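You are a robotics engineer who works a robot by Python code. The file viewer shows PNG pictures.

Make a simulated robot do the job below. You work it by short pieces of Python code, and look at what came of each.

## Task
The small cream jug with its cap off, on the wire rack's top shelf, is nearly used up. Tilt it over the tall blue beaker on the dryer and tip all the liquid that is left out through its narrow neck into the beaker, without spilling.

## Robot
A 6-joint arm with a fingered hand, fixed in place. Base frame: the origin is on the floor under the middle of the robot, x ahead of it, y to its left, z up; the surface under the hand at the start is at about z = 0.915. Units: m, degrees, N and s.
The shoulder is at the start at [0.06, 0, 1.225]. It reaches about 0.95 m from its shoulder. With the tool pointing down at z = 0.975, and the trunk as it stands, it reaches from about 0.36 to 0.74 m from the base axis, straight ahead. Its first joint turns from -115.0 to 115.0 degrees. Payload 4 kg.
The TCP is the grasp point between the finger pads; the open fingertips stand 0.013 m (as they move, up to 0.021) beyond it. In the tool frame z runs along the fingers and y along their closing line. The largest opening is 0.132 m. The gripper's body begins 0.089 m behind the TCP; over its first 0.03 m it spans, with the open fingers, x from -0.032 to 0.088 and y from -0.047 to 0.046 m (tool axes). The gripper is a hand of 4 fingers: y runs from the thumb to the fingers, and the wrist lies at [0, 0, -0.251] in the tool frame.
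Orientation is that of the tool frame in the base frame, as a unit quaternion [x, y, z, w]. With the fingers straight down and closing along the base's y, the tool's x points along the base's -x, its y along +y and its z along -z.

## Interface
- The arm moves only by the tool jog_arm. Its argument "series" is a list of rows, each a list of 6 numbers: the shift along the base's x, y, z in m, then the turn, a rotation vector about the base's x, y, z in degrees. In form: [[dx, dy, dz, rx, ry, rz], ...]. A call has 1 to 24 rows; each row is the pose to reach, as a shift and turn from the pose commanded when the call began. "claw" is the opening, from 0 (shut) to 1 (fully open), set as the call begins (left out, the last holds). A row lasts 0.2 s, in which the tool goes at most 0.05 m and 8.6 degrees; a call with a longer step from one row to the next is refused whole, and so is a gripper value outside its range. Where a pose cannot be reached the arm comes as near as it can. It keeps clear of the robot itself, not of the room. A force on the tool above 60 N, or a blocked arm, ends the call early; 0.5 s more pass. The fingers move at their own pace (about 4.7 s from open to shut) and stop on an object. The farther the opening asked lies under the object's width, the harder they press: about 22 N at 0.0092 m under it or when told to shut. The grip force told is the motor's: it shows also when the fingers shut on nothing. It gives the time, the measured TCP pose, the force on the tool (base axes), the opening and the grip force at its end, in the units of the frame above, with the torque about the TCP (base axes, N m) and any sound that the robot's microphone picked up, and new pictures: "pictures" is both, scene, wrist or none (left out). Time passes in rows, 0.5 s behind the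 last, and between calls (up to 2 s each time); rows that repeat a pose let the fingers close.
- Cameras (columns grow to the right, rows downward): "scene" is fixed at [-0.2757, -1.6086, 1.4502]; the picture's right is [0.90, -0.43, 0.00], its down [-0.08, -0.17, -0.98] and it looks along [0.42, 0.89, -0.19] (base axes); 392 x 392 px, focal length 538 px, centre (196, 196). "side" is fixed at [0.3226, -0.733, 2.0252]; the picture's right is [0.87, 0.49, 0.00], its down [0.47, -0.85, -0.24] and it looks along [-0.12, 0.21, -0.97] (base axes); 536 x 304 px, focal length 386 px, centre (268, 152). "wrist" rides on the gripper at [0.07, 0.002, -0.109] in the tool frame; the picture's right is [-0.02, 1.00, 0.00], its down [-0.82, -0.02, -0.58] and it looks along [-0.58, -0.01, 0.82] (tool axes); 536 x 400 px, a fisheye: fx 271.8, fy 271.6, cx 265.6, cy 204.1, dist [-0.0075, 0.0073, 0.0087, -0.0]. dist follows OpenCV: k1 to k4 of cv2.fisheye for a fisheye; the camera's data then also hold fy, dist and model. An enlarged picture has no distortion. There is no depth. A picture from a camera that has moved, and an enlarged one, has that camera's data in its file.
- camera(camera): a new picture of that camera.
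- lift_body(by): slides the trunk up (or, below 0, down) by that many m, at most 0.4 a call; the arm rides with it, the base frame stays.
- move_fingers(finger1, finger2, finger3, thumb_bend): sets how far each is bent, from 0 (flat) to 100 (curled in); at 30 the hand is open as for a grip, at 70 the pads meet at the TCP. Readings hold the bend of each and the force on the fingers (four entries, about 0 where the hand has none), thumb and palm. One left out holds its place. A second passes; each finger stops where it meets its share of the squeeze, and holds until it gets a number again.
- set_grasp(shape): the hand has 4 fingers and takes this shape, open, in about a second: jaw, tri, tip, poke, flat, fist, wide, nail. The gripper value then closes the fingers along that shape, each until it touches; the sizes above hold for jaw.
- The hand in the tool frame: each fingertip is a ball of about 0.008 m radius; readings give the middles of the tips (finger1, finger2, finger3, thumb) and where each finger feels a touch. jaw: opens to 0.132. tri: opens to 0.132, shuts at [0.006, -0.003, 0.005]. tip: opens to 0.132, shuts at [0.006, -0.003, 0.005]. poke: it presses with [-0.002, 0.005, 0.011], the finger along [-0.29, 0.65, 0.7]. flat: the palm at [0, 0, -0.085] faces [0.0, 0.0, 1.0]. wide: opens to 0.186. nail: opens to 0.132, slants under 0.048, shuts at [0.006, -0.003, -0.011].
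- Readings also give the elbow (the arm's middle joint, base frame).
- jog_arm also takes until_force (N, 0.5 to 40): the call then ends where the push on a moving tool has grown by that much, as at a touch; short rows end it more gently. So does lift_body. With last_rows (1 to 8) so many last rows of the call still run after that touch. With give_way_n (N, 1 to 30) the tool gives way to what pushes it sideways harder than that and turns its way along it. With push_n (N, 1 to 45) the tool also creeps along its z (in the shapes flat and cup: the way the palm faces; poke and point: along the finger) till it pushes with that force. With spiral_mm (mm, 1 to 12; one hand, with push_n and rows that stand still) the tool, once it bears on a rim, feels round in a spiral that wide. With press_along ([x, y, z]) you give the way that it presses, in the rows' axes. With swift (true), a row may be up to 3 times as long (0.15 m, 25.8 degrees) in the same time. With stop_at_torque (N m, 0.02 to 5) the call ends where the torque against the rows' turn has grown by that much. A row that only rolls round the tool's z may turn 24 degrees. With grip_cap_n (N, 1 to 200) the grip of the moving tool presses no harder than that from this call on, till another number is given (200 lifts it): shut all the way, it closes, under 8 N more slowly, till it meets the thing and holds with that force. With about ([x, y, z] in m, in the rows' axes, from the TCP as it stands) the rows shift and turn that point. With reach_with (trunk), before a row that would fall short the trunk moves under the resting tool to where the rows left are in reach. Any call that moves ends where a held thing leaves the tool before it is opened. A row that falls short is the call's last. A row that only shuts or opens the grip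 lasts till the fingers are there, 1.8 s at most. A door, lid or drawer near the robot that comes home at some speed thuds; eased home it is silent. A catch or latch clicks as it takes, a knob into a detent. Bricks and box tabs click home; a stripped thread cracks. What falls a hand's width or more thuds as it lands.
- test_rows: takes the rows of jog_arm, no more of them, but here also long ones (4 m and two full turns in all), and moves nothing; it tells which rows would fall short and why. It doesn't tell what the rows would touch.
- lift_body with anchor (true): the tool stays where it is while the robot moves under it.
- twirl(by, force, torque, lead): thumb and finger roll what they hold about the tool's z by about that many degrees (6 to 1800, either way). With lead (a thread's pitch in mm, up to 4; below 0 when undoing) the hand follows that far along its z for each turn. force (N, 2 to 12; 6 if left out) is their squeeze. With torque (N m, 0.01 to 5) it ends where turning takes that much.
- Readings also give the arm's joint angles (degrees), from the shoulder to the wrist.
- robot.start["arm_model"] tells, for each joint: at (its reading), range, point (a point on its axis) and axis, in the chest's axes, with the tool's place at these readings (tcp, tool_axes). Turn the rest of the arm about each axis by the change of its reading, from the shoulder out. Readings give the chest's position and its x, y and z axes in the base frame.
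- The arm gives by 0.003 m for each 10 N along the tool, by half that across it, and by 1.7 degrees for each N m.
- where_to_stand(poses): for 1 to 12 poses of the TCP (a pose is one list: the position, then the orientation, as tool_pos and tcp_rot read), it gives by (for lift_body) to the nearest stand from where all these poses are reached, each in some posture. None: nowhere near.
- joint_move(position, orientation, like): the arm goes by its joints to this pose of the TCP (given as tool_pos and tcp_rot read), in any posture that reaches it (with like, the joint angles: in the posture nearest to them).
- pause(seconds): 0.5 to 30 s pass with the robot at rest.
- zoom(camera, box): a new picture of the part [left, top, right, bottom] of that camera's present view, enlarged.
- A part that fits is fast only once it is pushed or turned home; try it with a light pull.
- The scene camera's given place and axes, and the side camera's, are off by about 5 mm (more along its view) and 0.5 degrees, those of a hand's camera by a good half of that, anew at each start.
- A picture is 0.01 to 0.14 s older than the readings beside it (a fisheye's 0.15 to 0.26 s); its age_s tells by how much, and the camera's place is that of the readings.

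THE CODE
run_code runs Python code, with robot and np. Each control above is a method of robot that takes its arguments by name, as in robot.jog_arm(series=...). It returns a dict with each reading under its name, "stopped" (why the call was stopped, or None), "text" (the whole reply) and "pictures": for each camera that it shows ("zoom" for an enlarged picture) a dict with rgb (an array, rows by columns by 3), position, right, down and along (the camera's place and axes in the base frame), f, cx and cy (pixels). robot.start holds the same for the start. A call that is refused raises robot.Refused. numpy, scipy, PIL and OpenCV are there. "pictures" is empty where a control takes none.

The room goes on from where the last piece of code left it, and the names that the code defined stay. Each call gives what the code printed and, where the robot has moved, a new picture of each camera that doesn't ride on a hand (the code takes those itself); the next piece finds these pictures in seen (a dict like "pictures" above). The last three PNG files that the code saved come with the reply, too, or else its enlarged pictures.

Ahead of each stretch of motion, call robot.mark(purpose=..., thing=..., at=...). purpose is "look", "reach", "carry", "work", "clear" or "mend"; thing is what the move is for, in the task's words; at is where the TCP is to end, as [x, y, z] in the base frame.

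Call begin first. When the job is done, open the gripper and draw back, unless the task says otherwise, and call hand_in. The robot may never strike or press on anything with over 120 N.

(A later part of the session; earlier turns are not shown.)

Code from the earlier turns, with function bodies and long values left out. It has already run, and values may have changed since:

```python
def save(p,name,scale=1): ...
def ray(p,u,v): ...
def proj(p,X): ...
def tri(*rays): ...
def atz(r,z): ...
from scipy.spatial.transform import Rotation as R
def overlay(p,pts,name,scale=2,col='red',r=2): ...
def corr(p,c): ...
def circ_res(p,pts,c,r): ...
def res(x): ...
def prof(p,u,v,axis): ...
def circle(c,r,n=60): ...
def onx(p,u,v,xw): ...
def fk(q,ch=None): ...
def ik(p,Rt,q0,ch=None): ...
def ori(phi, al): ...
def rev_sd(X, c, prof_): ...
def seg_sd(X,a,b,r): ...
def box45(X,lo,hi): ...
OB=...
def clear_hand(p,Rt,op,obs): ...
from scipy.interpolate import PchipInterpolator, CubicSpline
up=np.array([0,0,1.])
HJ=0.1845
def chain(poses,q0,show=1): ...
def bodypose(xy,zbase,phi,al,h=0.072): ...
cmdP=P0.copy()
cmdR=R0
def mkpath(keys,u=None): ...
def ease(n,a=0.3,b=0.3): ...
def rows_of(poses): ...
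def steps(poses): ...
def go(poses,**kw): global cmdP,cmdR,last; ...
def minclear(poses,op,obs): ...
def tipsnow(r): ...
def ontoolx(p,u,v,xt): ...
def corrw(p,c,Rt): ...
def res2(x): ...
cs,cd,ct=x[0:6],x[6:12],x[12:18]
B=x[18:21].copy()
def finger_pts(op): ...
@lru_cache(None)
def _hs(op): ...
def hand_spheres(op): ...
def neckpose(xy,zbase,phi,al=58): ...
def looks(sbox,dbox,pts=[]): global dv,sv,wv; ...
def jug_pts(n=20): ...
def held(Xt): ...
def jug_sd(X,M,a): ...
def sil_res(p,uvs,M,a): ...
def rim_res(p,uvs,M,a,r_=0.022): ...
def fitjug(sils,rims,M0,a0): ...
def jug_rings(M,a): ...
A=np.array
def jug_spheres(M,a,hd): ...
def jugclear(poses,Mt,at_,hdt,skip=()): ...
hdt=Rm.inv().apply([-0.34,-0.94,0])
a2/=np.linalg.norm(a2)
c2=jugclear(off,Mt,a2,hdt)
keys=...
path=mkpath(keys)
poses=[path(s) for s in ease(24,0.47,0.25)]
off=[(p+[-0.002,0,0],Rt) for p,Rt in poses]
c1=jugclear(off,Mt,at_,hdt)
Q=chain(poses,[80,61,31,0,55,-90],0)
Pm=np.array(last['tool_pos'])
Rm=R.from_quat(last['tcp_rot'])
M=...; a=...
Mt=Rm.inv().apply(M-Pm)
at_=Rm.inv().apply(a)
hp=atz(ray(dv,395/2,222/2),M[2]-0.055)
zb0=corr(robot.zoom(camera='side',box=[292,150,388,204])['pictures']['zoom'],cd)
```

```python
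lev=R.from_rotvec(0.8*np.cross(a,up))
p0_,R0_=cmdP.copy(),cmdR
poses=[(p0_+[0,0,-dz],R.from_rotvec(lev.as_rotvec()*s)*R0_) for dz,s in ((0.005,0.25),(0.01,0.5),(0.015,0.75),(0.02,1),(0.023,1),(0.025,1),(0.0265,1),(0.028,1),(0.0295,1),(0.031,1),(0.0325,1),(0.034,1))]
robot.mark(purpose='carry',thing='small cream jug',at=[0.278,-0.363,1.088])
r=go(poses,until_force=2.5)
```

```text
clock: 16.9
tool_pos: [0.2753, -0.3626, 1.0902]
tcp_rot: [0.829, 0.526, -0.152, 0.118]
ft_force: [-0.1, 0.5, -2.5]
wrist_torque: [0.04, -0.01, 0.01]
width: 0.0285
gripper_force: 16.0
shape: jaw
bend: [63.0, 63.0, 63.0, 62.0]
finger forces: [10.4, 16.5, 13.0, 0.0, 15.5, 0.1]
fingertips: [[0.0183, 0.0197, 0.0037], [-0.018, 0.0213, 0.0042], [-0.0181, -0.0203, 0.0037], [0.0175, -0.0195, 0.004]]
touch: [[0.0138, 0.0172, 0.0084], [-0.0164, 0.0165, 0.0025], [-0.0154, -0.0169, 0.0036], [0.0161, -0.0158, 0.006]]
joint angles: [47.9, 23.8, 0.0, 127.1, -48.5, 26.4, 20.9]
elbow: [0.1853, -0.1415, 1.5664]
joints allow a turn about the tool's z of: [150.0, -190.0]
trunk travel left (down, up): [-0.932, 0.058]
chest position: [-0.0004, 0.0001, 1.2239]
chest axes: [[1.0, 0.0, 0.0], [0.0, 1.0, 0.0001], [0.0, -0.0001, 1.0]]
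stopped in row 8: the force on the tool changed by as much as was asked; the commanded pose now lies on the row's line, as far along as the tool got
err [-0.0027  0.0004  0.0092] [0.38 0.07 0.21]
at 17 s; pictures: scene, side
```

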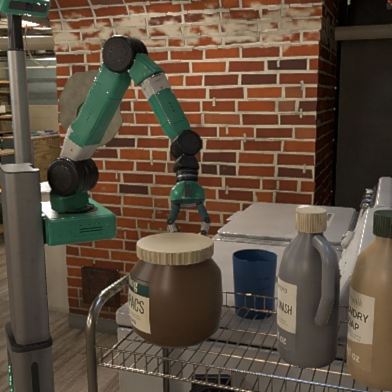

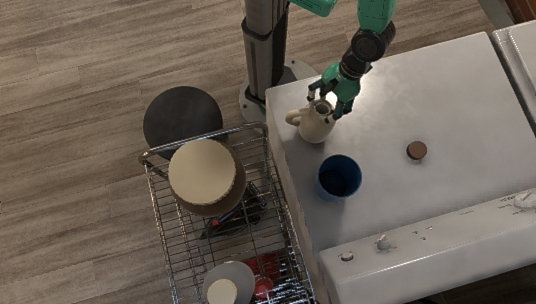

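```python
cmdP=A([0.278,-0.363,1.0905]); cmdR=poses[-1][1]
r=go([(cmdP+[0,0,-0.001],cmdR),(cmdP+[0,0,-0.002],cmdR)])
Pm=np.array(last['tool_pos']);Rm=R.from_quat(last['tcp_rot'])
M=Pm+Rm.apply(Mt); a=Rm.apply(at_); foot=M-HJ*a; print(M,a,foot)
looks([115,205,265,355],[235,80,385,165],jug_rings(M,a))
```

```text
clock: 17.9
tool_pos: [0.2756, -0.3637, 1.0903]
tcp_rot: [0.829, 0.525, -0.153, 0.119]
ft_force: [-2.2, -0.4, 2.0]
wrist_torque: [-0.01, -0.06, 0.02]
width: 0.0285
gripper_force: 16.2
shape: jaw
bend: [63.0, 63.0, 63.0, 62.0]
finger forces: [11.4, 16.7, 13.5, 0.1, 15.6, 0.0]
fingertips: [[0.0183, 0.0197, 0.0037], [-0.018, 0.0213, 0.0042], [-0.0181, -0.0203, 0.0037], [0.0175, -0.0195, 0.004]]
touch: [[0.0138, 0.0163, 0.0106], [-0.0156, 0.0159, 0.0031], [-0.0146, -0.0156, 0.0034], [0.0157, -0.0162, 0.0057]]
joint angles: [47.7, 23.8, 0.0, 127.2, -48.9, 26.4, 21.5]
elbow: [0.1907, -0.1419, 1.5702]
joints allow a turn about the tool's z of: [150.0, -190.0]
trunk travel left (down, up): [-0.932, 0.058]
chest position: [-0.0006, 0.0003, 1.224]
chest axes: [[1.0, 0.0, 0.0002], [0.0, 1.0, -0.0001], [-0.0002, 0.0001, 1.0]]
err [-0.0024 -0.0007  0.0018] [0.2  0.09 0.12]
[ 0.2767 -0.3655  1.1037] [ 0.0129 -0.0037  0.9999] [ 0.2743 -0.3648  0.9192]
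at 18 s; pictures: scene, side, w.png, s.png, d.png
```

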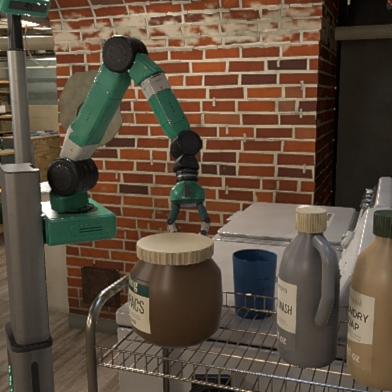

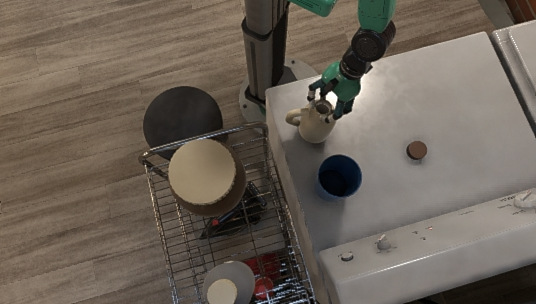

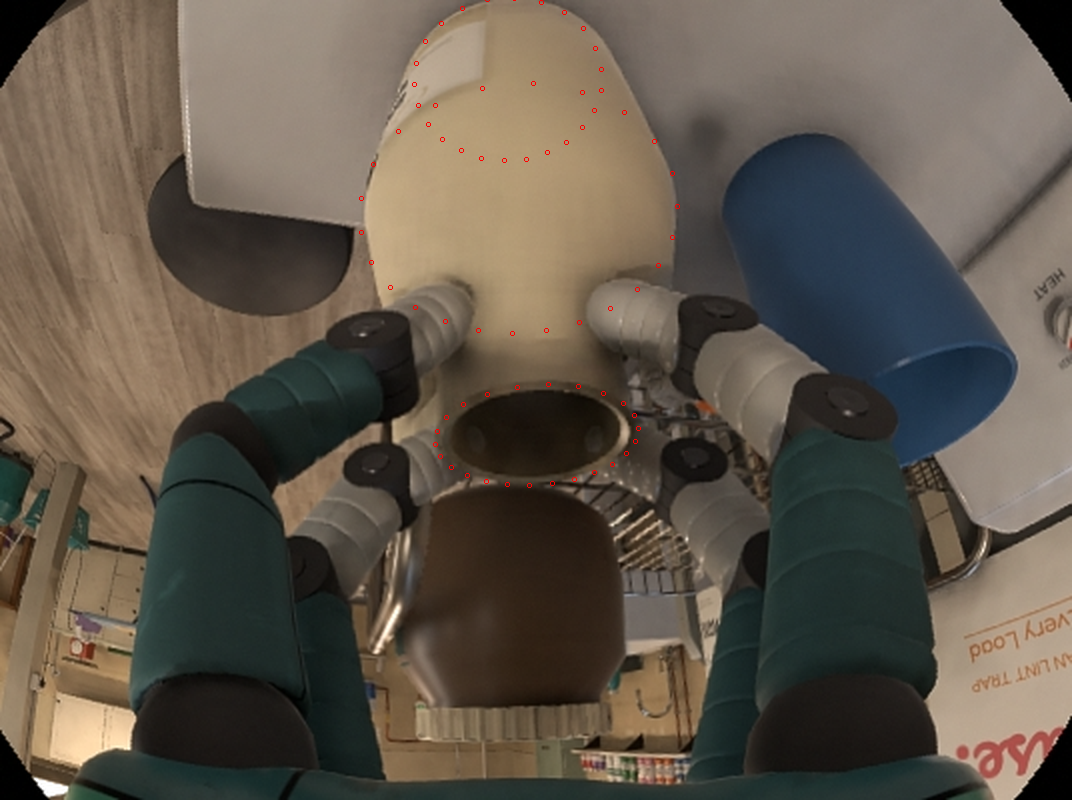

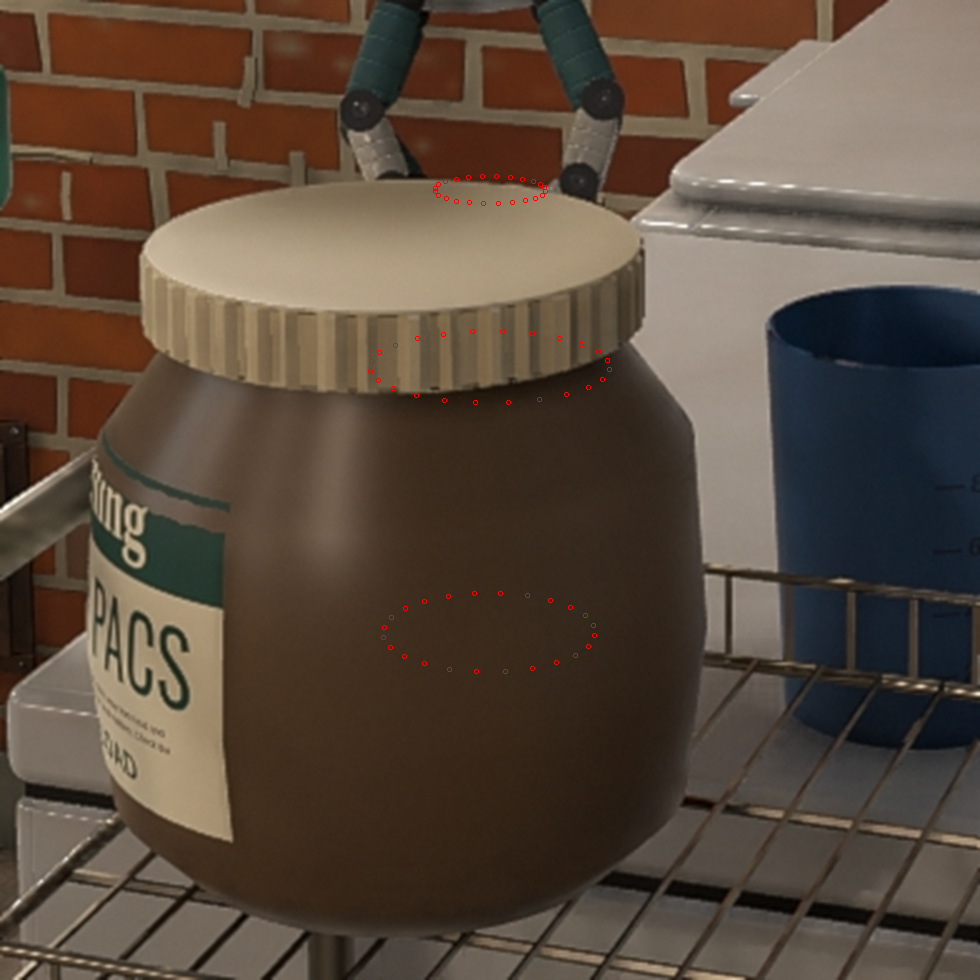

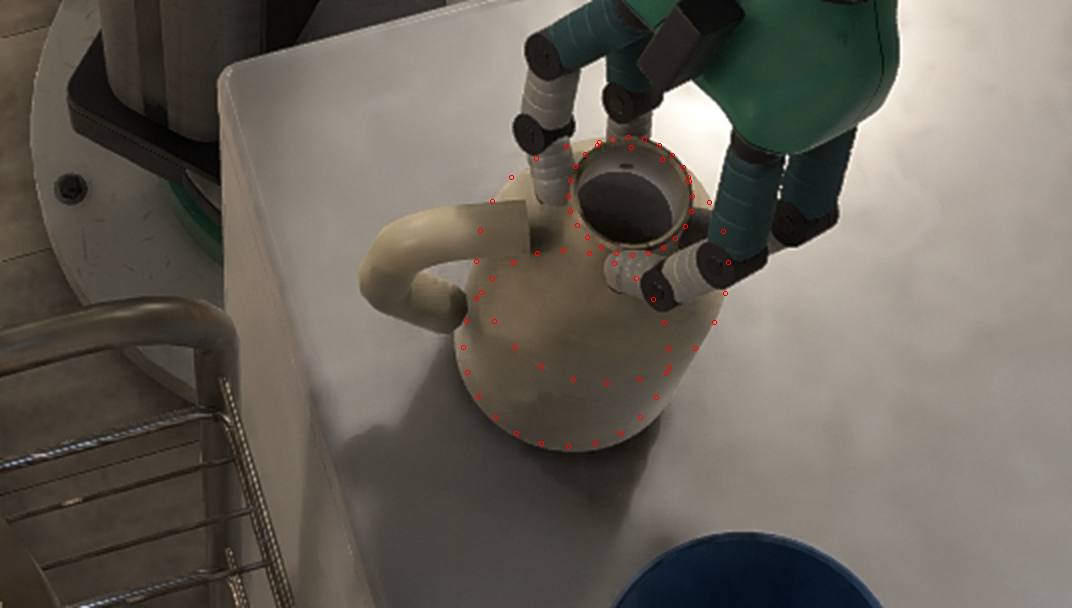

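```python
neck_cmd=(cmdP.copy(),cmdR)
D=A([0.275,-0.3655]); ZD=0.9165
MD=A([D[0],D[1],ZD+HJ]); hdD=A([np.cos(np.radians(-150)),np.sin(np.radians(-150)),0])
def jug_obs(M,a,hd):
    hs=jug_spheres(M,a,hd)[-20:]
    return {'jug':lambda X:jug_sd(X,M,a),'handle':lambda X:(np.linalg.norm(X[:,None]-hs[None,:,:3],axis=2)-hs[None,:,3]).min(1)}
AL2=18; Rb=ori(65,AL2); bias=A([0.002,0.0,0.0])
far=-A([np.cos(np.radians(65)),np.sin(np.radians(65)),0])
pb=A([D[0],D[1],0.915+0.076])+bias
keys=[(cmdP,cmdR),(cmdP+[0,0,0.002]-0.001*far,cmdR),(pb+[0,0,0.095]-0.018*far,ori(65,54)),(pb+[0,0,0.058]-0.028*far,ori(65,36)),(pb+[0,0,0.014]-0.018*far,ori(65,21)),(pb,Rb)]
path=mkpath(keys,[0,3,7.5,12,16.5,20]); poses=[path(s) for s in np.arange(1,21)/20]
ops=np.minimum(1,0.215+np.arange(1,21)*0.2/4.7)
for i,(p,Rt) in enumerate(poses):
    c=clear_hand(p-bias,Rt,ops[i],{**OB,**jug_obs(MD,up,hdD)}); print(i,round(ops[i],2),{k:v for k,v in c.items() if v[0]<0.04})
print(steps(poses)); chain(poses,[47.7,23.8,127,-49,26,21],2); print(robot.test_rows(series=rows_of(poses))['text'])
```

```text
0 0.26 {'jug': (-0.0006, 'f1-1_2'), 'handle': (0.0042, 'f-1-1_2')}
1 0.3 {'jug': (0.0015, 'f1-1_2'), 'handle': (0.0056, 'f-1-1_2')}
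2 0.34 {'jug': (0.0034, 'f1-1_2'), 'handle': (0.0069, 'f-1-1_2')}
3 0.39 {'jug': (0.0058, 'f1-1_2'), 'handle': (0.0095, 'f-1-1_2')}
4 0.43 {'jug': (0.0074, 'f-11_2'), 'handle': (0.0131, 'f-1-1_2')}
5 0.47 {'jug': (0.0093, 'f-11_2'), 'handle': (0.0174, 'f-1-1_2')}
6 0.51 {'jug': (0.0111, 'f1-1_2'), 'handle': (0.0216, 'f-1-1_2')}
7 0.56 {'jug': (0.0119, 'f11_2'), 'handle': (0.0252, 'f-1-1_2')}
8 0.6 {'jug': (0.0108, 'f11_2'), 'handle': (0.0275, 'f-1-1_2')}
9 0.64 {'jug': (0.0109, 'f11_2'), 'handle': (0.0301, 'f-1-1_2')}
10 0.68 {'jug': (0.0105, 'f11_2'), 'handle': (0.0337, 'f-1-1_2')}
11 0.73 {'jug': (0.0102, 'f1-1_2'), 'handle': (0.0383, 'f-1-1_2')}
12 0.77 {'jug': (0.0104, 'f-1-1_2')}
13 0.81 {'jug': (0.0098, 'f-11_2')}
14 0.85 {'jug': (0.0092, 'f-11_2')}
15 0.9 {'jug': (0.0119, 'f-11_2')}
16 0.94 {'dryer': (0.0377, 'cam'), 'jug': (0.0142, 'f-11_2')}
17 0.98 {'dryer': (0.0299, 'cam'), 'jug': (0.0156, 'f-11_1')}
18 1.0 {'dryer': (0.024, 'cam'), 'jug': (0.0138, 'f-11_1')}
19 1.0 {'dryer': (0.0209, 'cam'), 'jug': (0.0116, 'f-11_1')}
(np.float64(0.0113), np.float64(4.22))
0 [ 0.278 -0.363  1.09 ] [ 47.  24. 127. -49.  27.  22.]  
2 [ 0.278 -0.362  1.09 ] [ 47.  24. 127. -49.  27.  22.]  
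4 [ 0.281 -0.358  1.09 ] [ 44.  24. 128. -57.  29.  33.]  
6 [ 0.284 -0.351  1.087] [ 38.  27. 130. -69.  36.  49.]  
8 [ 0.286 -0.345  1.078] [ 33.  31. 132. -78.  42.  63.]  
10 [ 0.288 -0.341  1.059] [ 28.  38. 133. -85.  50.  78.]  
12 [ 0.289 -0.341  1.039] [ 25.  45. 133. -89.  58.  88.]  
14 [ 0.287 -0.345  1.017] [ 23.  54. 130. -90.  65.  95.]  
16 [ 0.284 -0.351  1.002] [ 23.  59. 128. -91.  70.  98.]  
18 [ 0.28  -0.36   0.993] [ 24.  62. 127. -92.  72.  99.]  
19 [ 0.277 -0.366  0.991] [ 25.  62. 127. -93.  72. 100.]  
every row is in reach
fingertips at the last pose, as now bent (base frame): [[0.295, -0.373, 0.972], [0.29, -0.383, 1.006], [0.254, -0.366, 1.006], [0.259, -0.356, 0.972]]
at 18 s; pictures: scene, side
```

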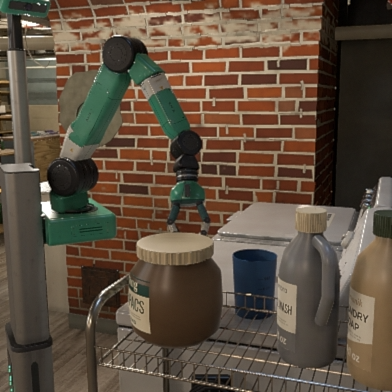

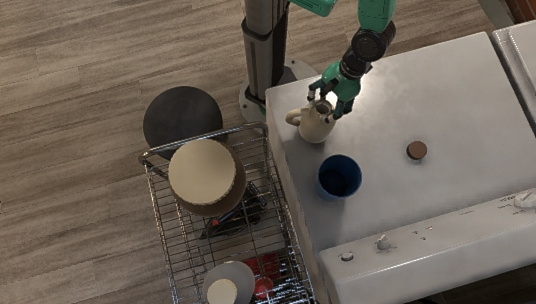

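```python
path=mkpath(keys,[0,5,9.5,14,18.5,22]); poses=[path(s) for s in np.arange(1,23)/22]
swing_keys=keys
robot.mark(purpose='reach',thing='small cream jug',at=[float(v) for v in pb])
r=go(poses,claw=1.0)
looks([115,205,265,355],[235,80,385,165],np.vstack([jug_rings(MD,up),tipsnow(r)]))
```

```text
clock: 24.9
tool_pos: [0.2753, -0.3656, 0.9892]
tcp_rot: [0.684, 0.434, -0.495, 0.315]
ft_force: [0.3, -0.2, 0.2]
wrist_torque: [0.02, -0.01, 0.0]
width: 0.1319
gripper_force: 0.1
shape: jaw
bend: [30.0, 30.0, 30.0, 30.0]
finger forces: [0.0, 0.0, 0.1, 0.0, 0.0, 0.0]
fingertips: [[0.0176, 0.0742, 0.0049], [-0.0176, 0.0741, 0.0048], [-0.0184, -0.075, 0.0049], [0.0181, -0.074, 0.0046]]
joint angles: [25.2, 62.9, 0.0, 127.0, -93.2, 72.2, 100.4]
elbow: [0.39, -0.1527, 1.3719]
joints allow a turn about the tool's z of: [70.0, -270.0]
trunk travel left (down, up): [-0.932, 0.058]
chest position: [-0.0004, -0.0, 1.2239]
chest axes: [[1.0, 0.0, 0.0], [0.0, 1.0, 0.0002], [0.0, -0.0002, 1.0]]
err [-0.0017 -0.0001 -0.0018] [ 0.12 -0.14 -0.16]
at 25 s; pictures: scene, side, w.png, s.png, d.png
```

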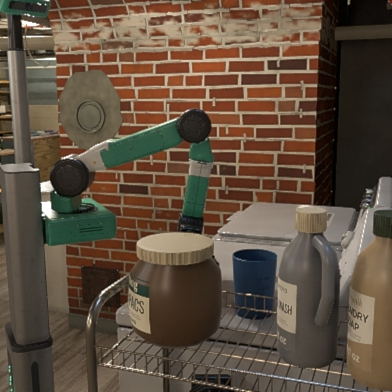

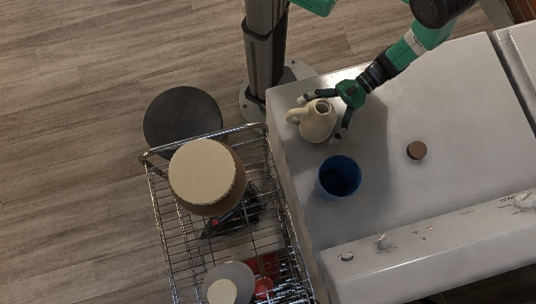

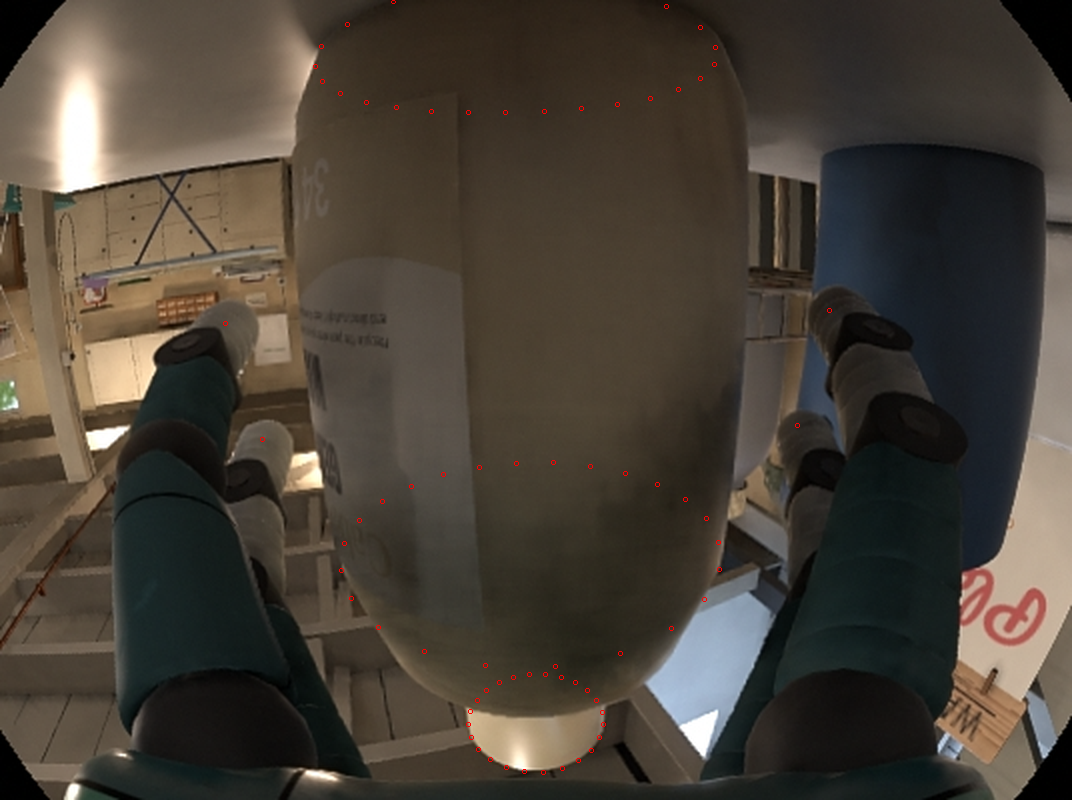

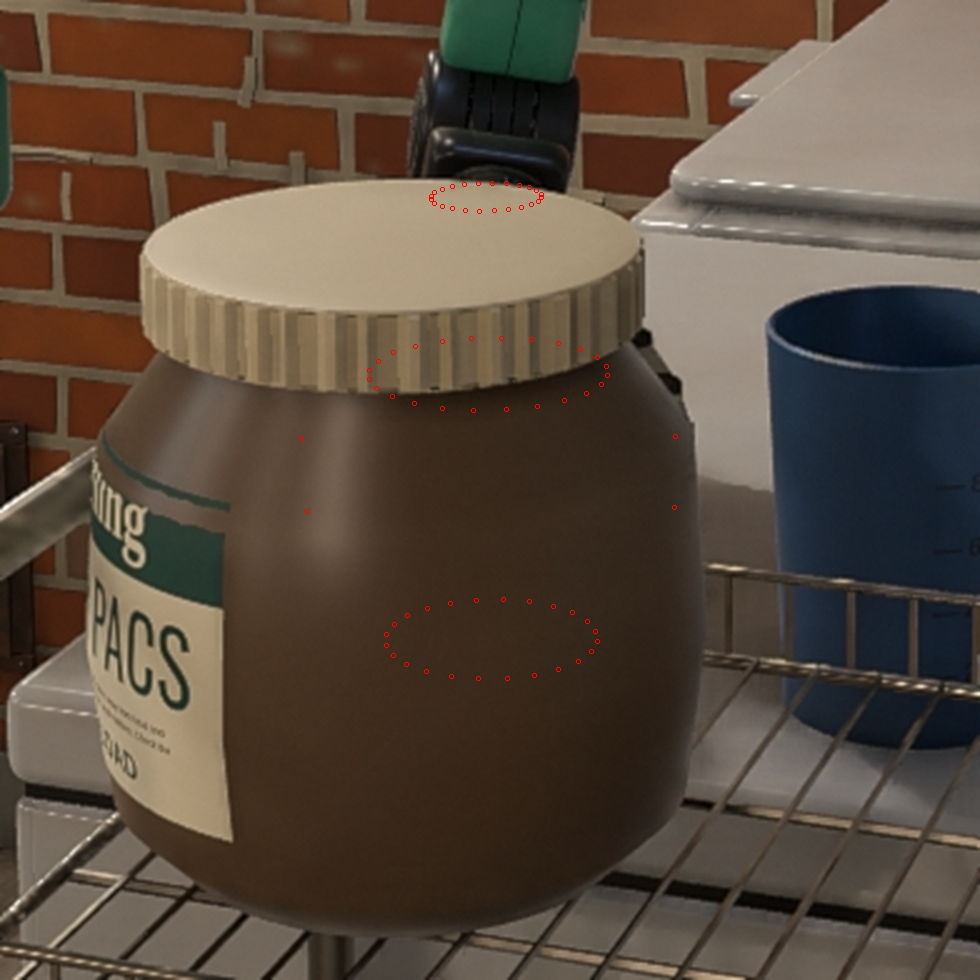

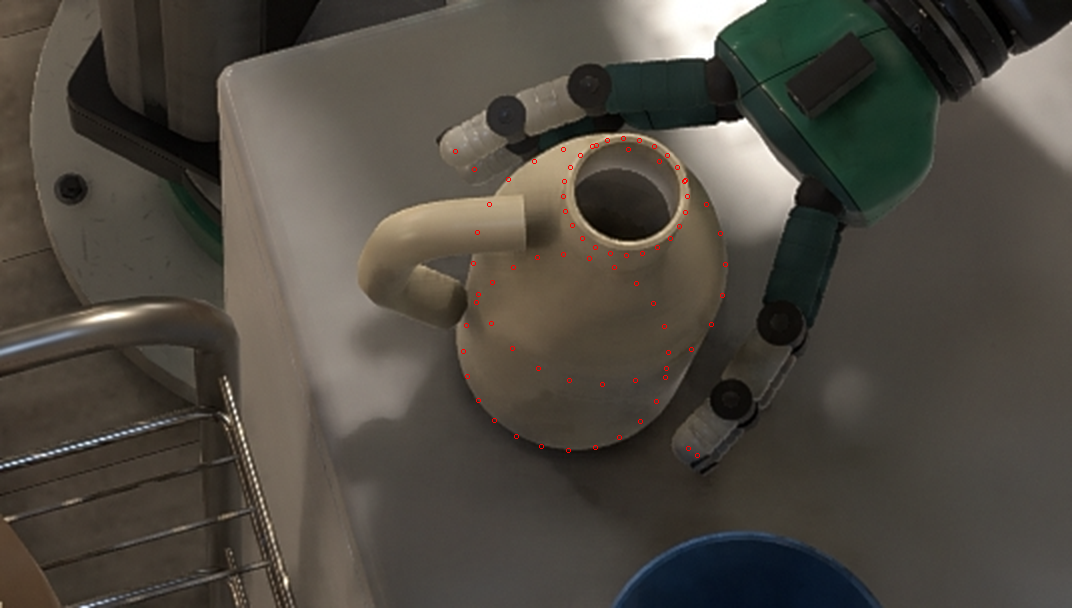

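```python
r=go([(pb,Rb)]*3,claw=0.0,grip_cap_n=16)
MD=A([0.275,-0.3645,1.102])
looks([115,205,265,355],[235,80,385,165],np.vstack([jug_rings(MD,up),tipsnow(r)]))
```

```text
clock: 27.8
tool_pos: [0.2755, -0.3653, 0.9893]
tcp_rot: [0.683, 0.435, -0.495, 0.316]
ft_force: [-0.1, -0.5, 0.1]
mean force: [-0.25, -0.03, 0.15]
wrist_torque: [0.02, -0.04, 0.04]
width: 0.0852
gripper_force: 16.1
shape: jaw
bend: [45.0, 45.0, 44.0, 44.0]
finger forces: [13.7, 13.8, 13.5, 0.0, 14.3, 0.0]
fingertips: [[0.0181, 0.0501, 0.0058], [-0.018, 0.0493, 0.0054], [-0.018, -0.0511, 0.0052], [0.0175, -0.0524, 0.0045]]
touch: [[0.0181, 0.0449, 0.0056], [-0.0183, 0.0461, 0.0048], [-0.0177, -0.0459, 0.0054], [0.0182, -0.0471, 0.0031]]
joint angles: [25.1, 62.8, 0.0, 127.1, -93.3, 72.2, 100.4]
elbow: [0.39, -0.1527, 1.3719]
joints allow a turn about the tool's z of: [70.0, -270.0]
trunk travel left (down, up): [-0.932, 0.058]
chest position: [-0.0004, 0.0002, 1.2239]
chest axes: [[1.0, 0.0, 0.0], [0.0, 1.0, 0.0], [0.0, 0.0, 1.0]]
err [-0.0015  0.0002 -0.0017] [ 0.06 -0.09  0.03]
at 28 s; pictures: scene, side, w.png, s.png, d.png
```

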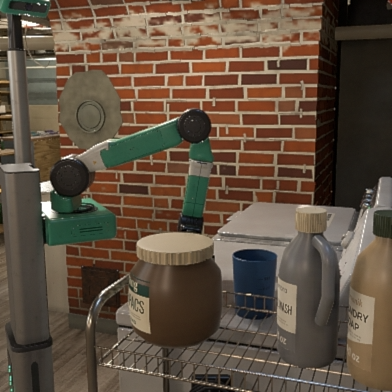

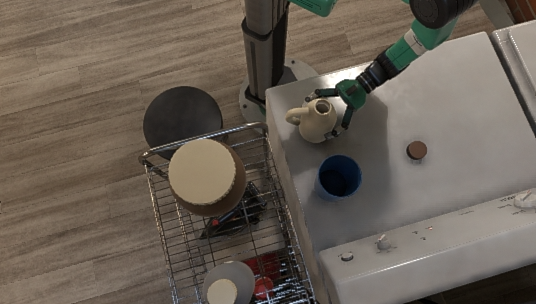

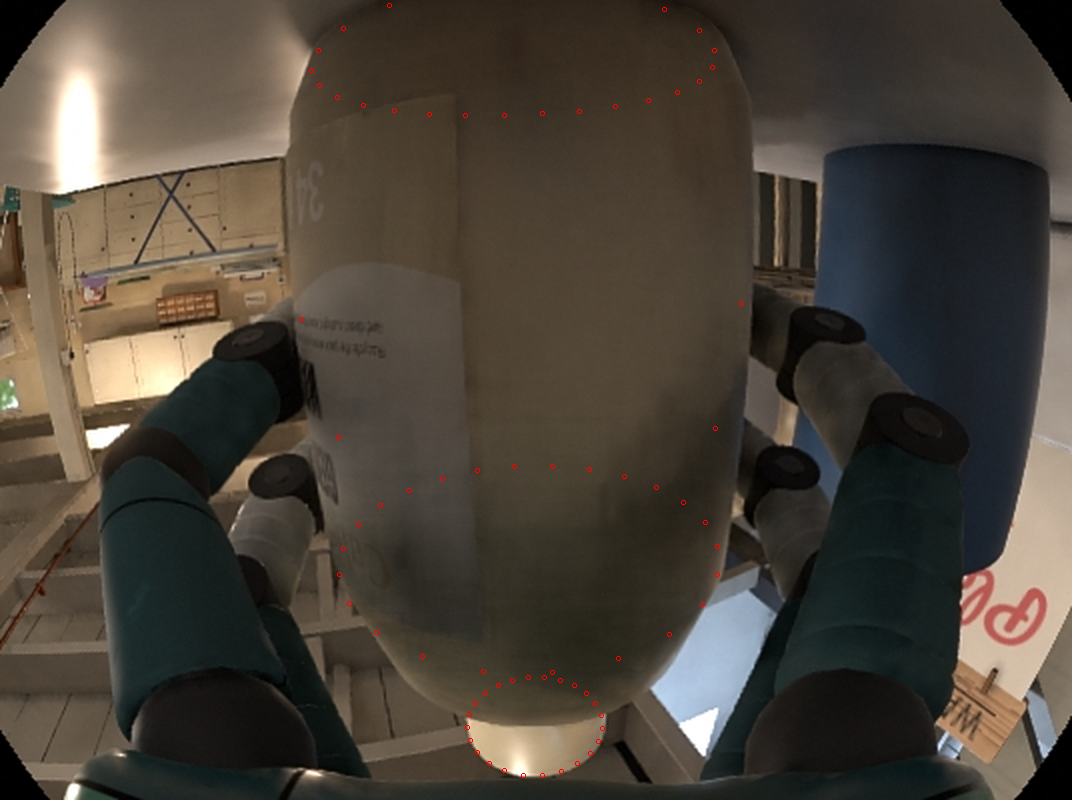

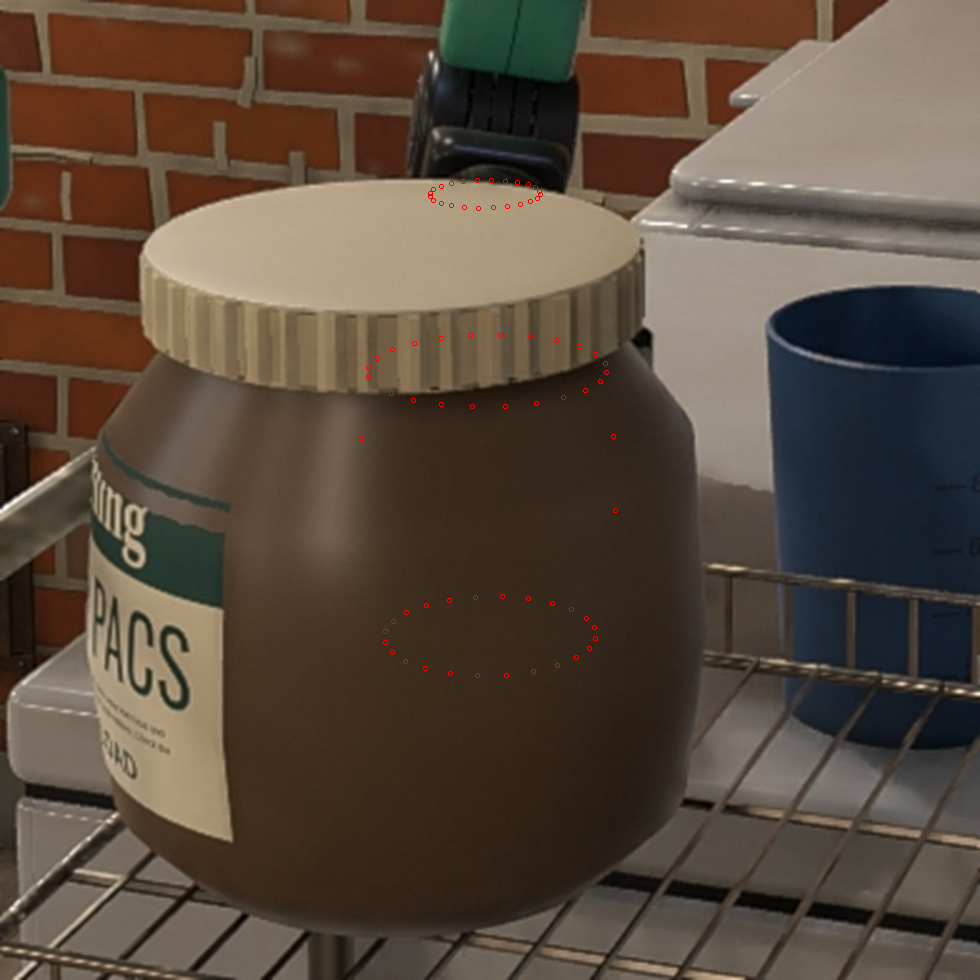

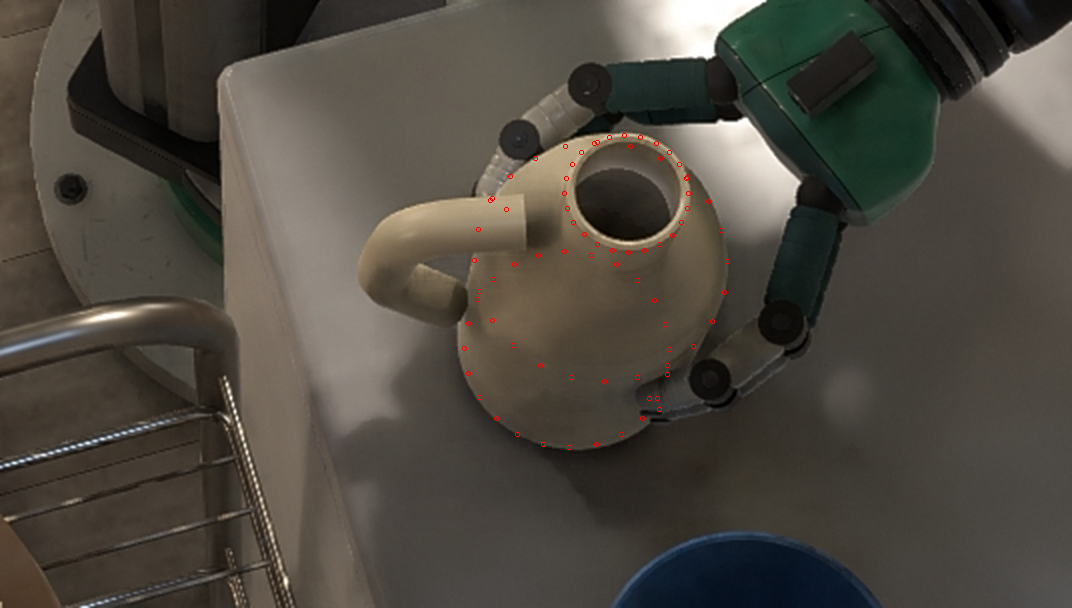

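```python
Pb=np.array(last['tool_pos']);Rbm=R.from_quat(last['tcp_rot'])
MD=A([0.275,-0.364,1.102])
Mt2=Rbm.inv().apply(MD-Pb); at2=Rbm.inv().apply(up); hd2=Rbm.inv().apply(hdD); print(Mt2,at2)
def hollow(X):
    X=np.atleast_2d(X); Q=np.stack([np.hypot(X[:,0]-B[0],X[:,1]-B[1]),X[:,2]],1); a_=A([0.047,0.915]);b_=A([0.0545,B[2]-0.001])
    t=np.clip((Q-a_)@(b_-a_)/((b_-a_)@(b_-a_)),0,1); return np.linalg.norm(Q-a_-t[:,None]*(b_-a_),axis=1)-0.0015
OB['beaker']=hollow
pd0=A([np.sin(np.radians(65)),-np.cos(np.radians(65)),0]); ax0=np.cross(up,pd0)
lipT=Rbm.inv().apply(MD+0.019*pd0-Pb)
YAW=4
fb=PchipInterpolator([40,55,70,90,110,130,160],[0.05,0.034,0.025,0.02,0.018,0.017,0.017])
fh=PchipInterpolator([40,55,70,90,110,130,160],[0.085,0.066,0.052,0.034,0.024,0.018,0.014])
def pourpose(th,yaw=YAW):
    Y=R.from_rotvec(up*np.radians(yaw)); Rt=Y*R.from_rotvec(ax0*np.radians(th))*Rb
    lip=B-fb(th)*Y.apply(pd0)+fh(th)*up
    return lip-Rt.apply(lipT)+A([0.0015,0,0.0015]),Rt
keys=[(pb,Rb),(pb+[0.001,-0.003,0.03],Rb),(pb+[0.003,-0.045,0.07],R.from_rotvec(up*np.radians(2))*R.from_rotvec(ax0*np.radians(15))*Rb),pourpose(40),pourpose(55),pourpose(70)]
lift_keys=keys
path=mkpath(keys); poses=[path(s) for s in ease(20,0.25,0.3)]
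allp=poses+[pourpose(t) for t in range(75,161,5)]
c=jugclear(allp,Mt2,at2,hd2); print((np.minimum(c[:,[0,2,3,4,5]],0.099)*1000).round(0).T)
print(steps(poses),minclear(allp,0.65,OB)); chain(allp,[25,63,127,-93,72,100],3)
print(robot.test_rows(series=rows_of(allp[1::2]))['text'])
```

```text
[-0.1068 -0.0009 -0.0359] [-0.9505  0.001  -0.3106]
[[99. 99. 99. 99. 99. 99. 99. 99. 99. 98. 94. 95. 96. 98. 99. 99. 99. 99. 99. 99. 99. 99. 99. 99. 99. 99. 99. 99. 99. 99. 99. 99. 99. 99. 99. 99.
  99. 99.]
 [72. 72. 70. 66. 55. 41. 33. 28. 26. 24. 22. 21. 19. 18. 16. 16. 17. 18. 18. 18. 17. 16. 16. 17. 18. 20. 22. 24. 26. 28. 31. 33. 35. 37. 38. 37.
  37. 37.]
 [54. 54. 53. 50. 39. 25. 19. 17. 17. 20. 20. 17. 16. 15. 14. 13. 13. 12. 12. 12. 12. 12. 12. 14. 18. 24. 32. 40. 50. 61. 74. 86. 97. 99. 99. 99.
  99. 99.]
 [62. 62. 61. 62. 59. 60. 60. 50. 40. 33. 28. 28. 29. 31. 34. 36. 39. 42. 44. 44. 50. 57. 64. 73. 83. 94. 99. 99. 99. 99. 99. 99. 99. 99. 99. 99.
  99. 99.]
 [ 7. 14. 26. 39. 52. 62. 67. 70. 73. 76. 79. 83. 87. 92. 98. 99. 99. 99. 99. 99. 99. 99. 99. 99. 99. 99. 99. 99. 99. 99. 99. 99. 99. 99. 99. 99.
  99. 99.]]
(np.float64(0.0229), np.float64(6.86)) {'beaker': (0.0068, 'f-11_1', 9), 'hoop': (0.0509, 'f1-1_2', 10), 'dryer': (0.0235, 'cam', 0)}
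0 [ 0.277 -0.366  0.994] [ 25.  62. 127. -93.  72.  99.]  
3 [ 0.278 -0.37   1.026] [ 26.  57. 129. -92.  72.  95.]  
6 [ 0.28  -0.414  1.063] [ 31.  52. 124. -92.  73.  68.]  
9 [ 0.272 -0.44   1.074] [ 35.  53. 119. -91.  75.  48.]  
12 [ 0.269 -0.444  1.081] [ 35.  54. 116. -88.  78.  30.]  
15 [ 0.269 -0.444  1.09 ] [ 34.  56. 114. -86.  83.  15.]  
18 [ 0.269 -0.444  1.097] [ 34.  56. 113. -85.  85.   8.]  
21 [ 0.27  -0.445  1.108] [ 34.  57. 112. -85.  88.  -2.]  
24 [ 0.275 -0.447  1.126] [ 34.  57. 110. -85.  93. -17.]  
27 [ 0.287 -0.451  1.147] [ 34.  57. 108. -87.  97. -33.]  
30 [ 0.304 -0.458  1.166] [ 33.  58. 106. -90. 100. -50.]  
33 [ 0.326 -0.466  1.181] [ 33.  58. 104. -95. 103. -67.]  
36 [ 0.352 -0.476  1.191] [ 33.  59. 102. -99. 104. -84.]  
37 [ 0.361 -0.48   1.193] [  33.   59.  101. -101.  104.  -89.]  
every row is in reach
fingertips at the last pose, as now bent (base frame): [[0.31, -0.46, 1.193], [0.317, -0.474, 1.161], [0.406, -0.508, 1.195], [0.4, -0.494, 1.228]]
at 28 s; pictures: scene, side
```

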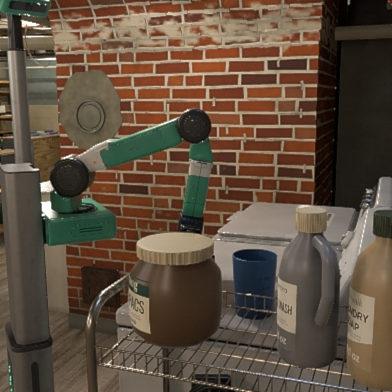

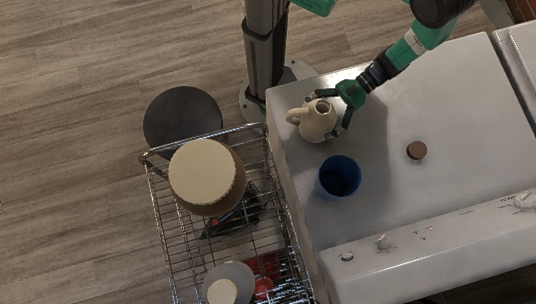

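```python
YAW=-5
fb=PchipInterpolator([40,55,70,90,110,130,160],[0.06,0.04,0.026,0.02,0.018,0.017,0.017])
fh=PchipInterpolator([40,55,70,90,110,130,160],[0.105,0.080,0.056,0.034,0.023,0.017,0.014])
def pourpose(th):
    Y=R.from_rotvec(up*np.radians(YAW)); Rt=Y*R.from_rotvec(ax0*np.radians(th))*Rb
    lip=B-fb(th)*Y.apply(pd0)+fh(th)*up
    return lip-Rt.apply(lipT)+A([0.0015,0,0.0015]),Rt
keys=[(pb,Rb),(pb+[0.0,-0.002,0.03],Rb),(pb+[-0.002,-0.03,0.075],R.from_rotvec(up*np.radians(-2))*R.from_rotvec(ax0*np.radians(15))*Rb),pourpose(40),pourpose(55),pourpose(70)]
lift_keys=keys
path=mkpath(keys); poses=[path(s) for s in ease(24,0.25,0.4)]
allp=poses+[pourpose(t) for t in range(75,161,5)]
c=jugclear(allp,Mt2,at2,hd2); print(dict(zip(OB,(c[2:].min(0)*1000).round(0))))
mc=minclear(allp,0.65,OB); print(steps(poses),mc); Q=chain(allp,[25,63,127,-93,72,100],0); print(Q.min(0),Q.max(0))
t=robot.test_rows(series=rows_of(allp[1::2]))['text']; print(t)
assert c[2:].min()>0.014 and min(v[0] for v in mc.values())>0.014 and t.startswith('every row')
robot.mark(purpose='work',thing='small cream jug, tilted over the tall blue beaker',at=[float(v) for v in poses[-1][0]])
r=go(poses)
def jugnow():
    Pm=np.array(last['tool_pos']);Rm=R.from_quat(last['tcp_rot']); return Pm+Rm.apply(Mt2),Rm.apply(at2)
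M,a=jugnow(); print(M-B,np.degrees(np.arccos(a[2])))
looks([150,170,300,320],[245,115,405,205],np.vstack([jug_rings(M,a),circle(B,0.056,20)]))
```

```text
{'jar': np.float64(122.0), 'grey': np.float64(236.0), 'beaker': np.float64(17.0), 'hoop': np.float64(20.0), 'rail': np.float64(57.0), 'dryer': np.float64(21.0), 'console': np.float64(119.0), 'cap': np.float64(228.0)}
(np.float64(0.0172), np.float64(6.23)) {'beaker': (0.0201, 'f-11_1', 13), 'dryer': (0.0228, 'cam', 0)}
[ 25.081   50.4807  91.8999 -93.8743  72.0834 -96.2975] [ 32.5802  62.1855 128.8859 -74.2872 107.0767  99.5326]
every row is in reach
fingertips at the last pose, as now bent (base frame): [[0.317, -0.447, 1.193], [0.321, -0.462, 1.161], [0.403, -0.51, 1.195], [0.4, -0.495, 1.228]]
clock: 32.8
tool_pos: [0.2765, -0.4243, 1.101]
tcp_rot: [-0.405, -0.623, 0.65, 0.161]
ft_force: [-0.2, -0.3, -2.1]
wrist_torque: [0.03, -0.05, -0.02]
width: 0.0849
gripper_force: 15.7
shape: jaw
bend: [45.0, 44.0, 44.0, 44.0]
finger forces: [14.7, 14.6, 13.6, 0.0, 13.8, 0.1]
fingertips: [[0.0181, 0.0501, 0.0058], [-0.018, 0.0493, 0.0054], [-0.018, -0.0511, 0.0052], [0.0175, -0.0524, 0.0045]]
touch: [[0.0188, 0.0449, 0.0065], [-0.0187, 0.0451, 0.0045], [-0.0178, -0.0456, 0.0043], [0.0177, -0.0468, 0.0027]]
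joint angles: [32.5, 57.5, 0.0, 105.3, -74.4, 88.5, 2.4]
elbow: [0.3551, -0.1876, 1.4031]
joints allow a turn about the tool's z of: [170.0, -170.0]
trunk travel left (down, up): [-0.932, 0.058]
chest position: [-0.0004, 0.0001, 1.2239]
chest axes: [[1.0, 0.0, 0.0], [0.0, 1.0, 0.0001], [0.0, -0.0001, 1.0]]
err [-0.0006 -0.0001 -0.0006] [-0.1   0.07  0.04]
[-0.0271  0.0163  0.0748] 70.07112993348555
at 33 s; pictures: scene, side, w.png, s.png, d.png
```

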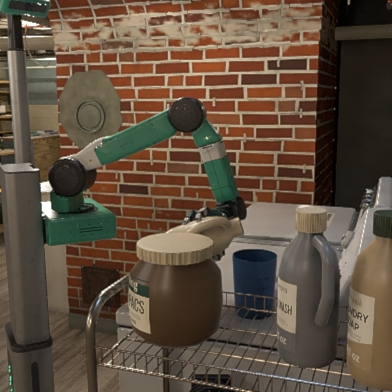

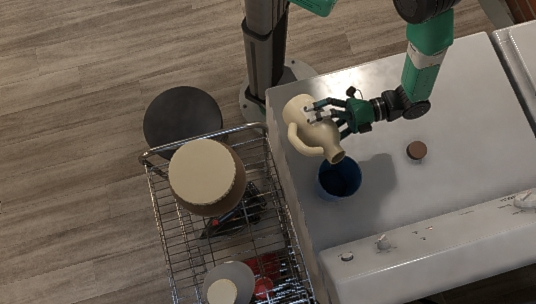

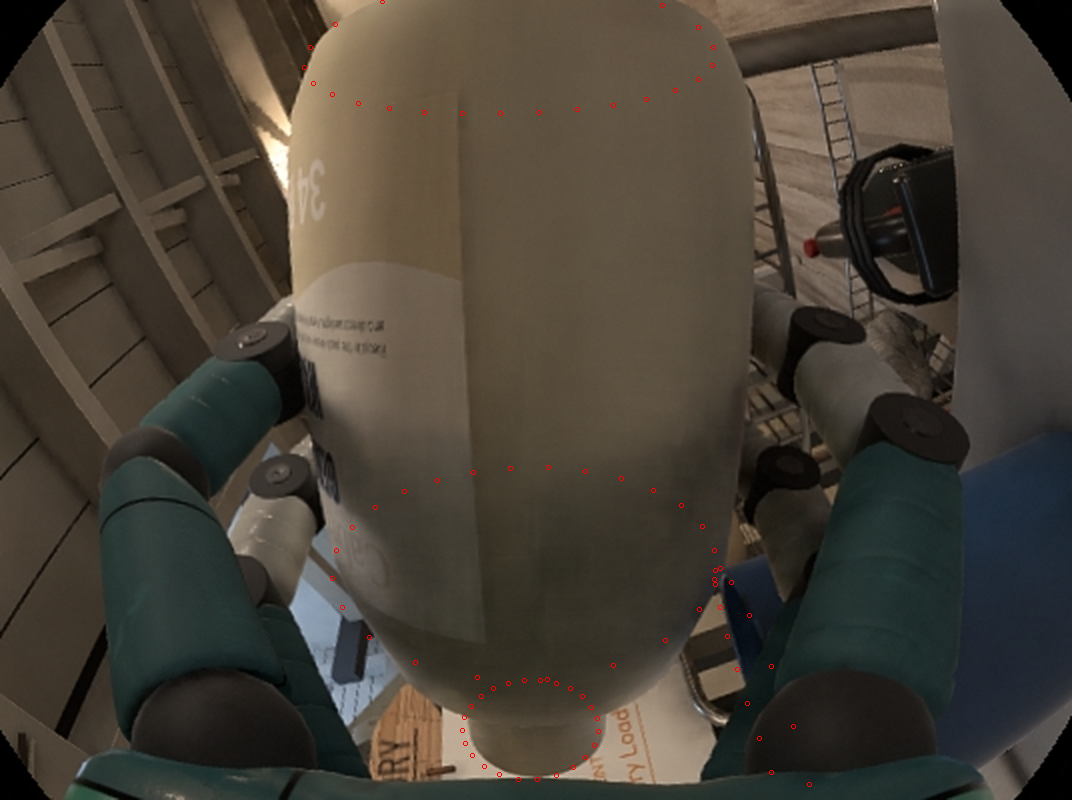

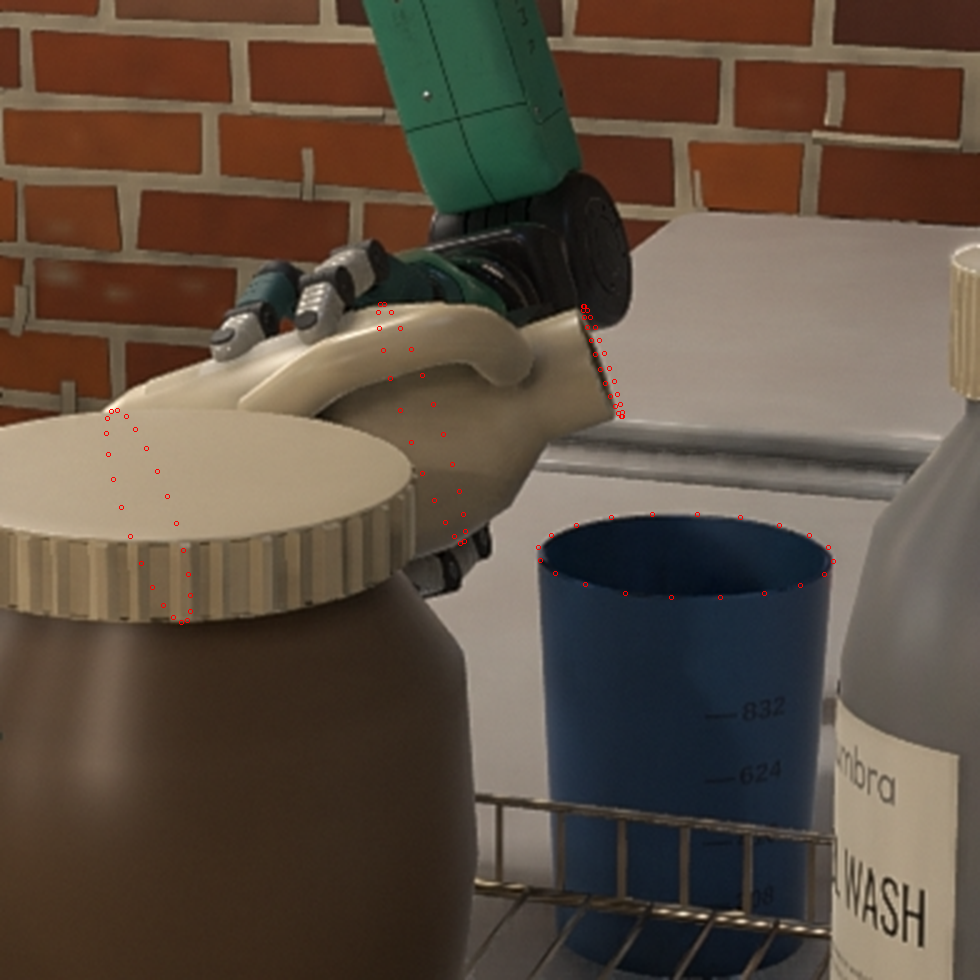

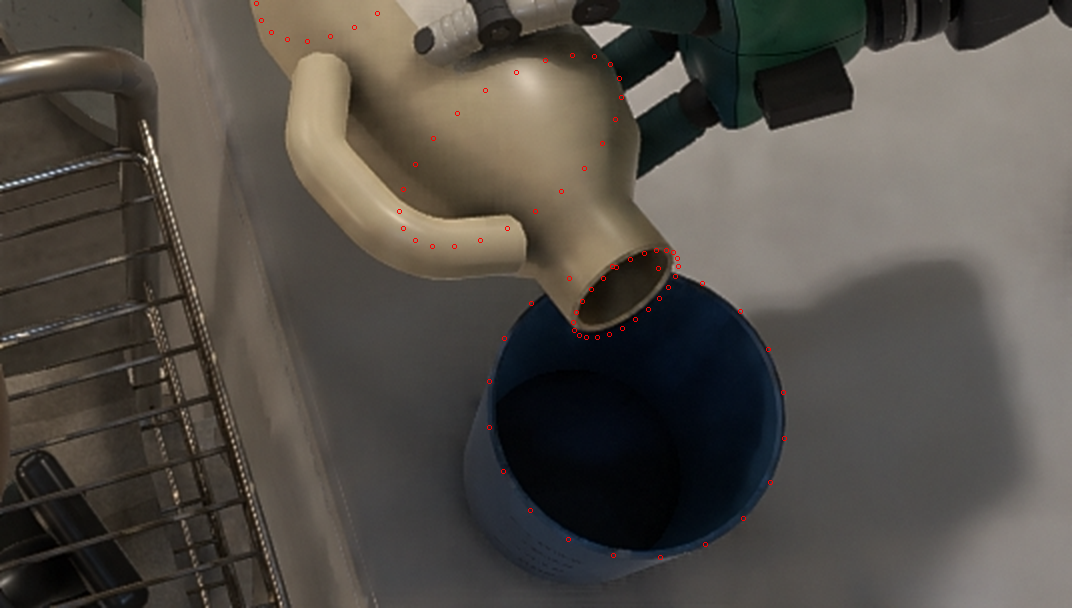

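```python
Mt2=Mt2-0.002*at2
fb=PchipInterpolator([40,55,70,90,110,130,165],[0.06,0.04,0.026,0.016,0.014,0.014,0.014])
fh=PchipInterpolator([40,55,70,90,110,130,165],[0.105,0.080,0.056,0.035,0.023,0.017,0.013])
c=jugclear([pourpose(t) for t in range(70,166,5)],Mt2,at2,hd2); print((c.min(0)*1000).round(0)); assert c.min()>0.012
ths=70+40*ease(24,0.1,0.3)
poses=[pourpose(t) for t in ths]
robot.mark(purpose='work',thing='small cream jug, tilted over the tall blue beaker',at=[float(v) for v in pourpose(160)[0]])
r=go(poses)
M,a=jugnow(); print(M-B,np.degrees(np.arccos(a[2])))
looks([195,195,295,295],[275,135,395,203],[])
```

```text
[125. 234.  17.  39.  67. 121. 111. 267.]
clock: 37.7
tool_pos: [0.2981, -0.4373, 1.1454]
tcp_rot: [0.164, 0.648, -0.623, -0.406]
ft_force: [0.1, 0.7, -1.0]
wrist_torque: [0.03, 0.04, -0.04]
width: 0.0846
gripper_force: 16.3
shape: jaw
bend: [45.0, 44.0, 44.0, 45.0]
finger forces: [16.6, 16.3, 14.1, 0.0, 17.1, 0.1]
fingertips: [[0.0181, 0.0501, 0.0058], [-0.018, 0.0493, 0.0054], [-0.018, -0.0511, 0.0052], [0.0178, -0.051, 0.0049]]
touch: [[0.0178, 0.0455, 0.0057], [-0.0176, 0.0453, 0.0046], [-0.0175, -0.0456, 0.0054], [0.0187, -0.0472, 0.0037]]
joint angles: [32.4, 60.3, 0.0, 98.9, -78.2, 100.9, -39.4]
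elbow: [0.36, -0.1907, 1.3812]
joints allow a turn about the tool's z of: [210.0, -130.0]
trunk travel left (down, up): [-0.932, 0.058]
chest position: [-0.0003, 0.0001, 1.2239]
chest axes: [[1.0, 0.0, -0.0001], [0.0, 1.0, 0.0001], [0.0001, -0.0001, 1.0]]
err [-0.0001 -0.0009 -0.0003] [-0.17 -0.12 -0.29]
[-0.0069  0.0032  0.0431] 109.87167600318152
at 39 s; pictures: scene, side, w.png, s.png, d.png
```

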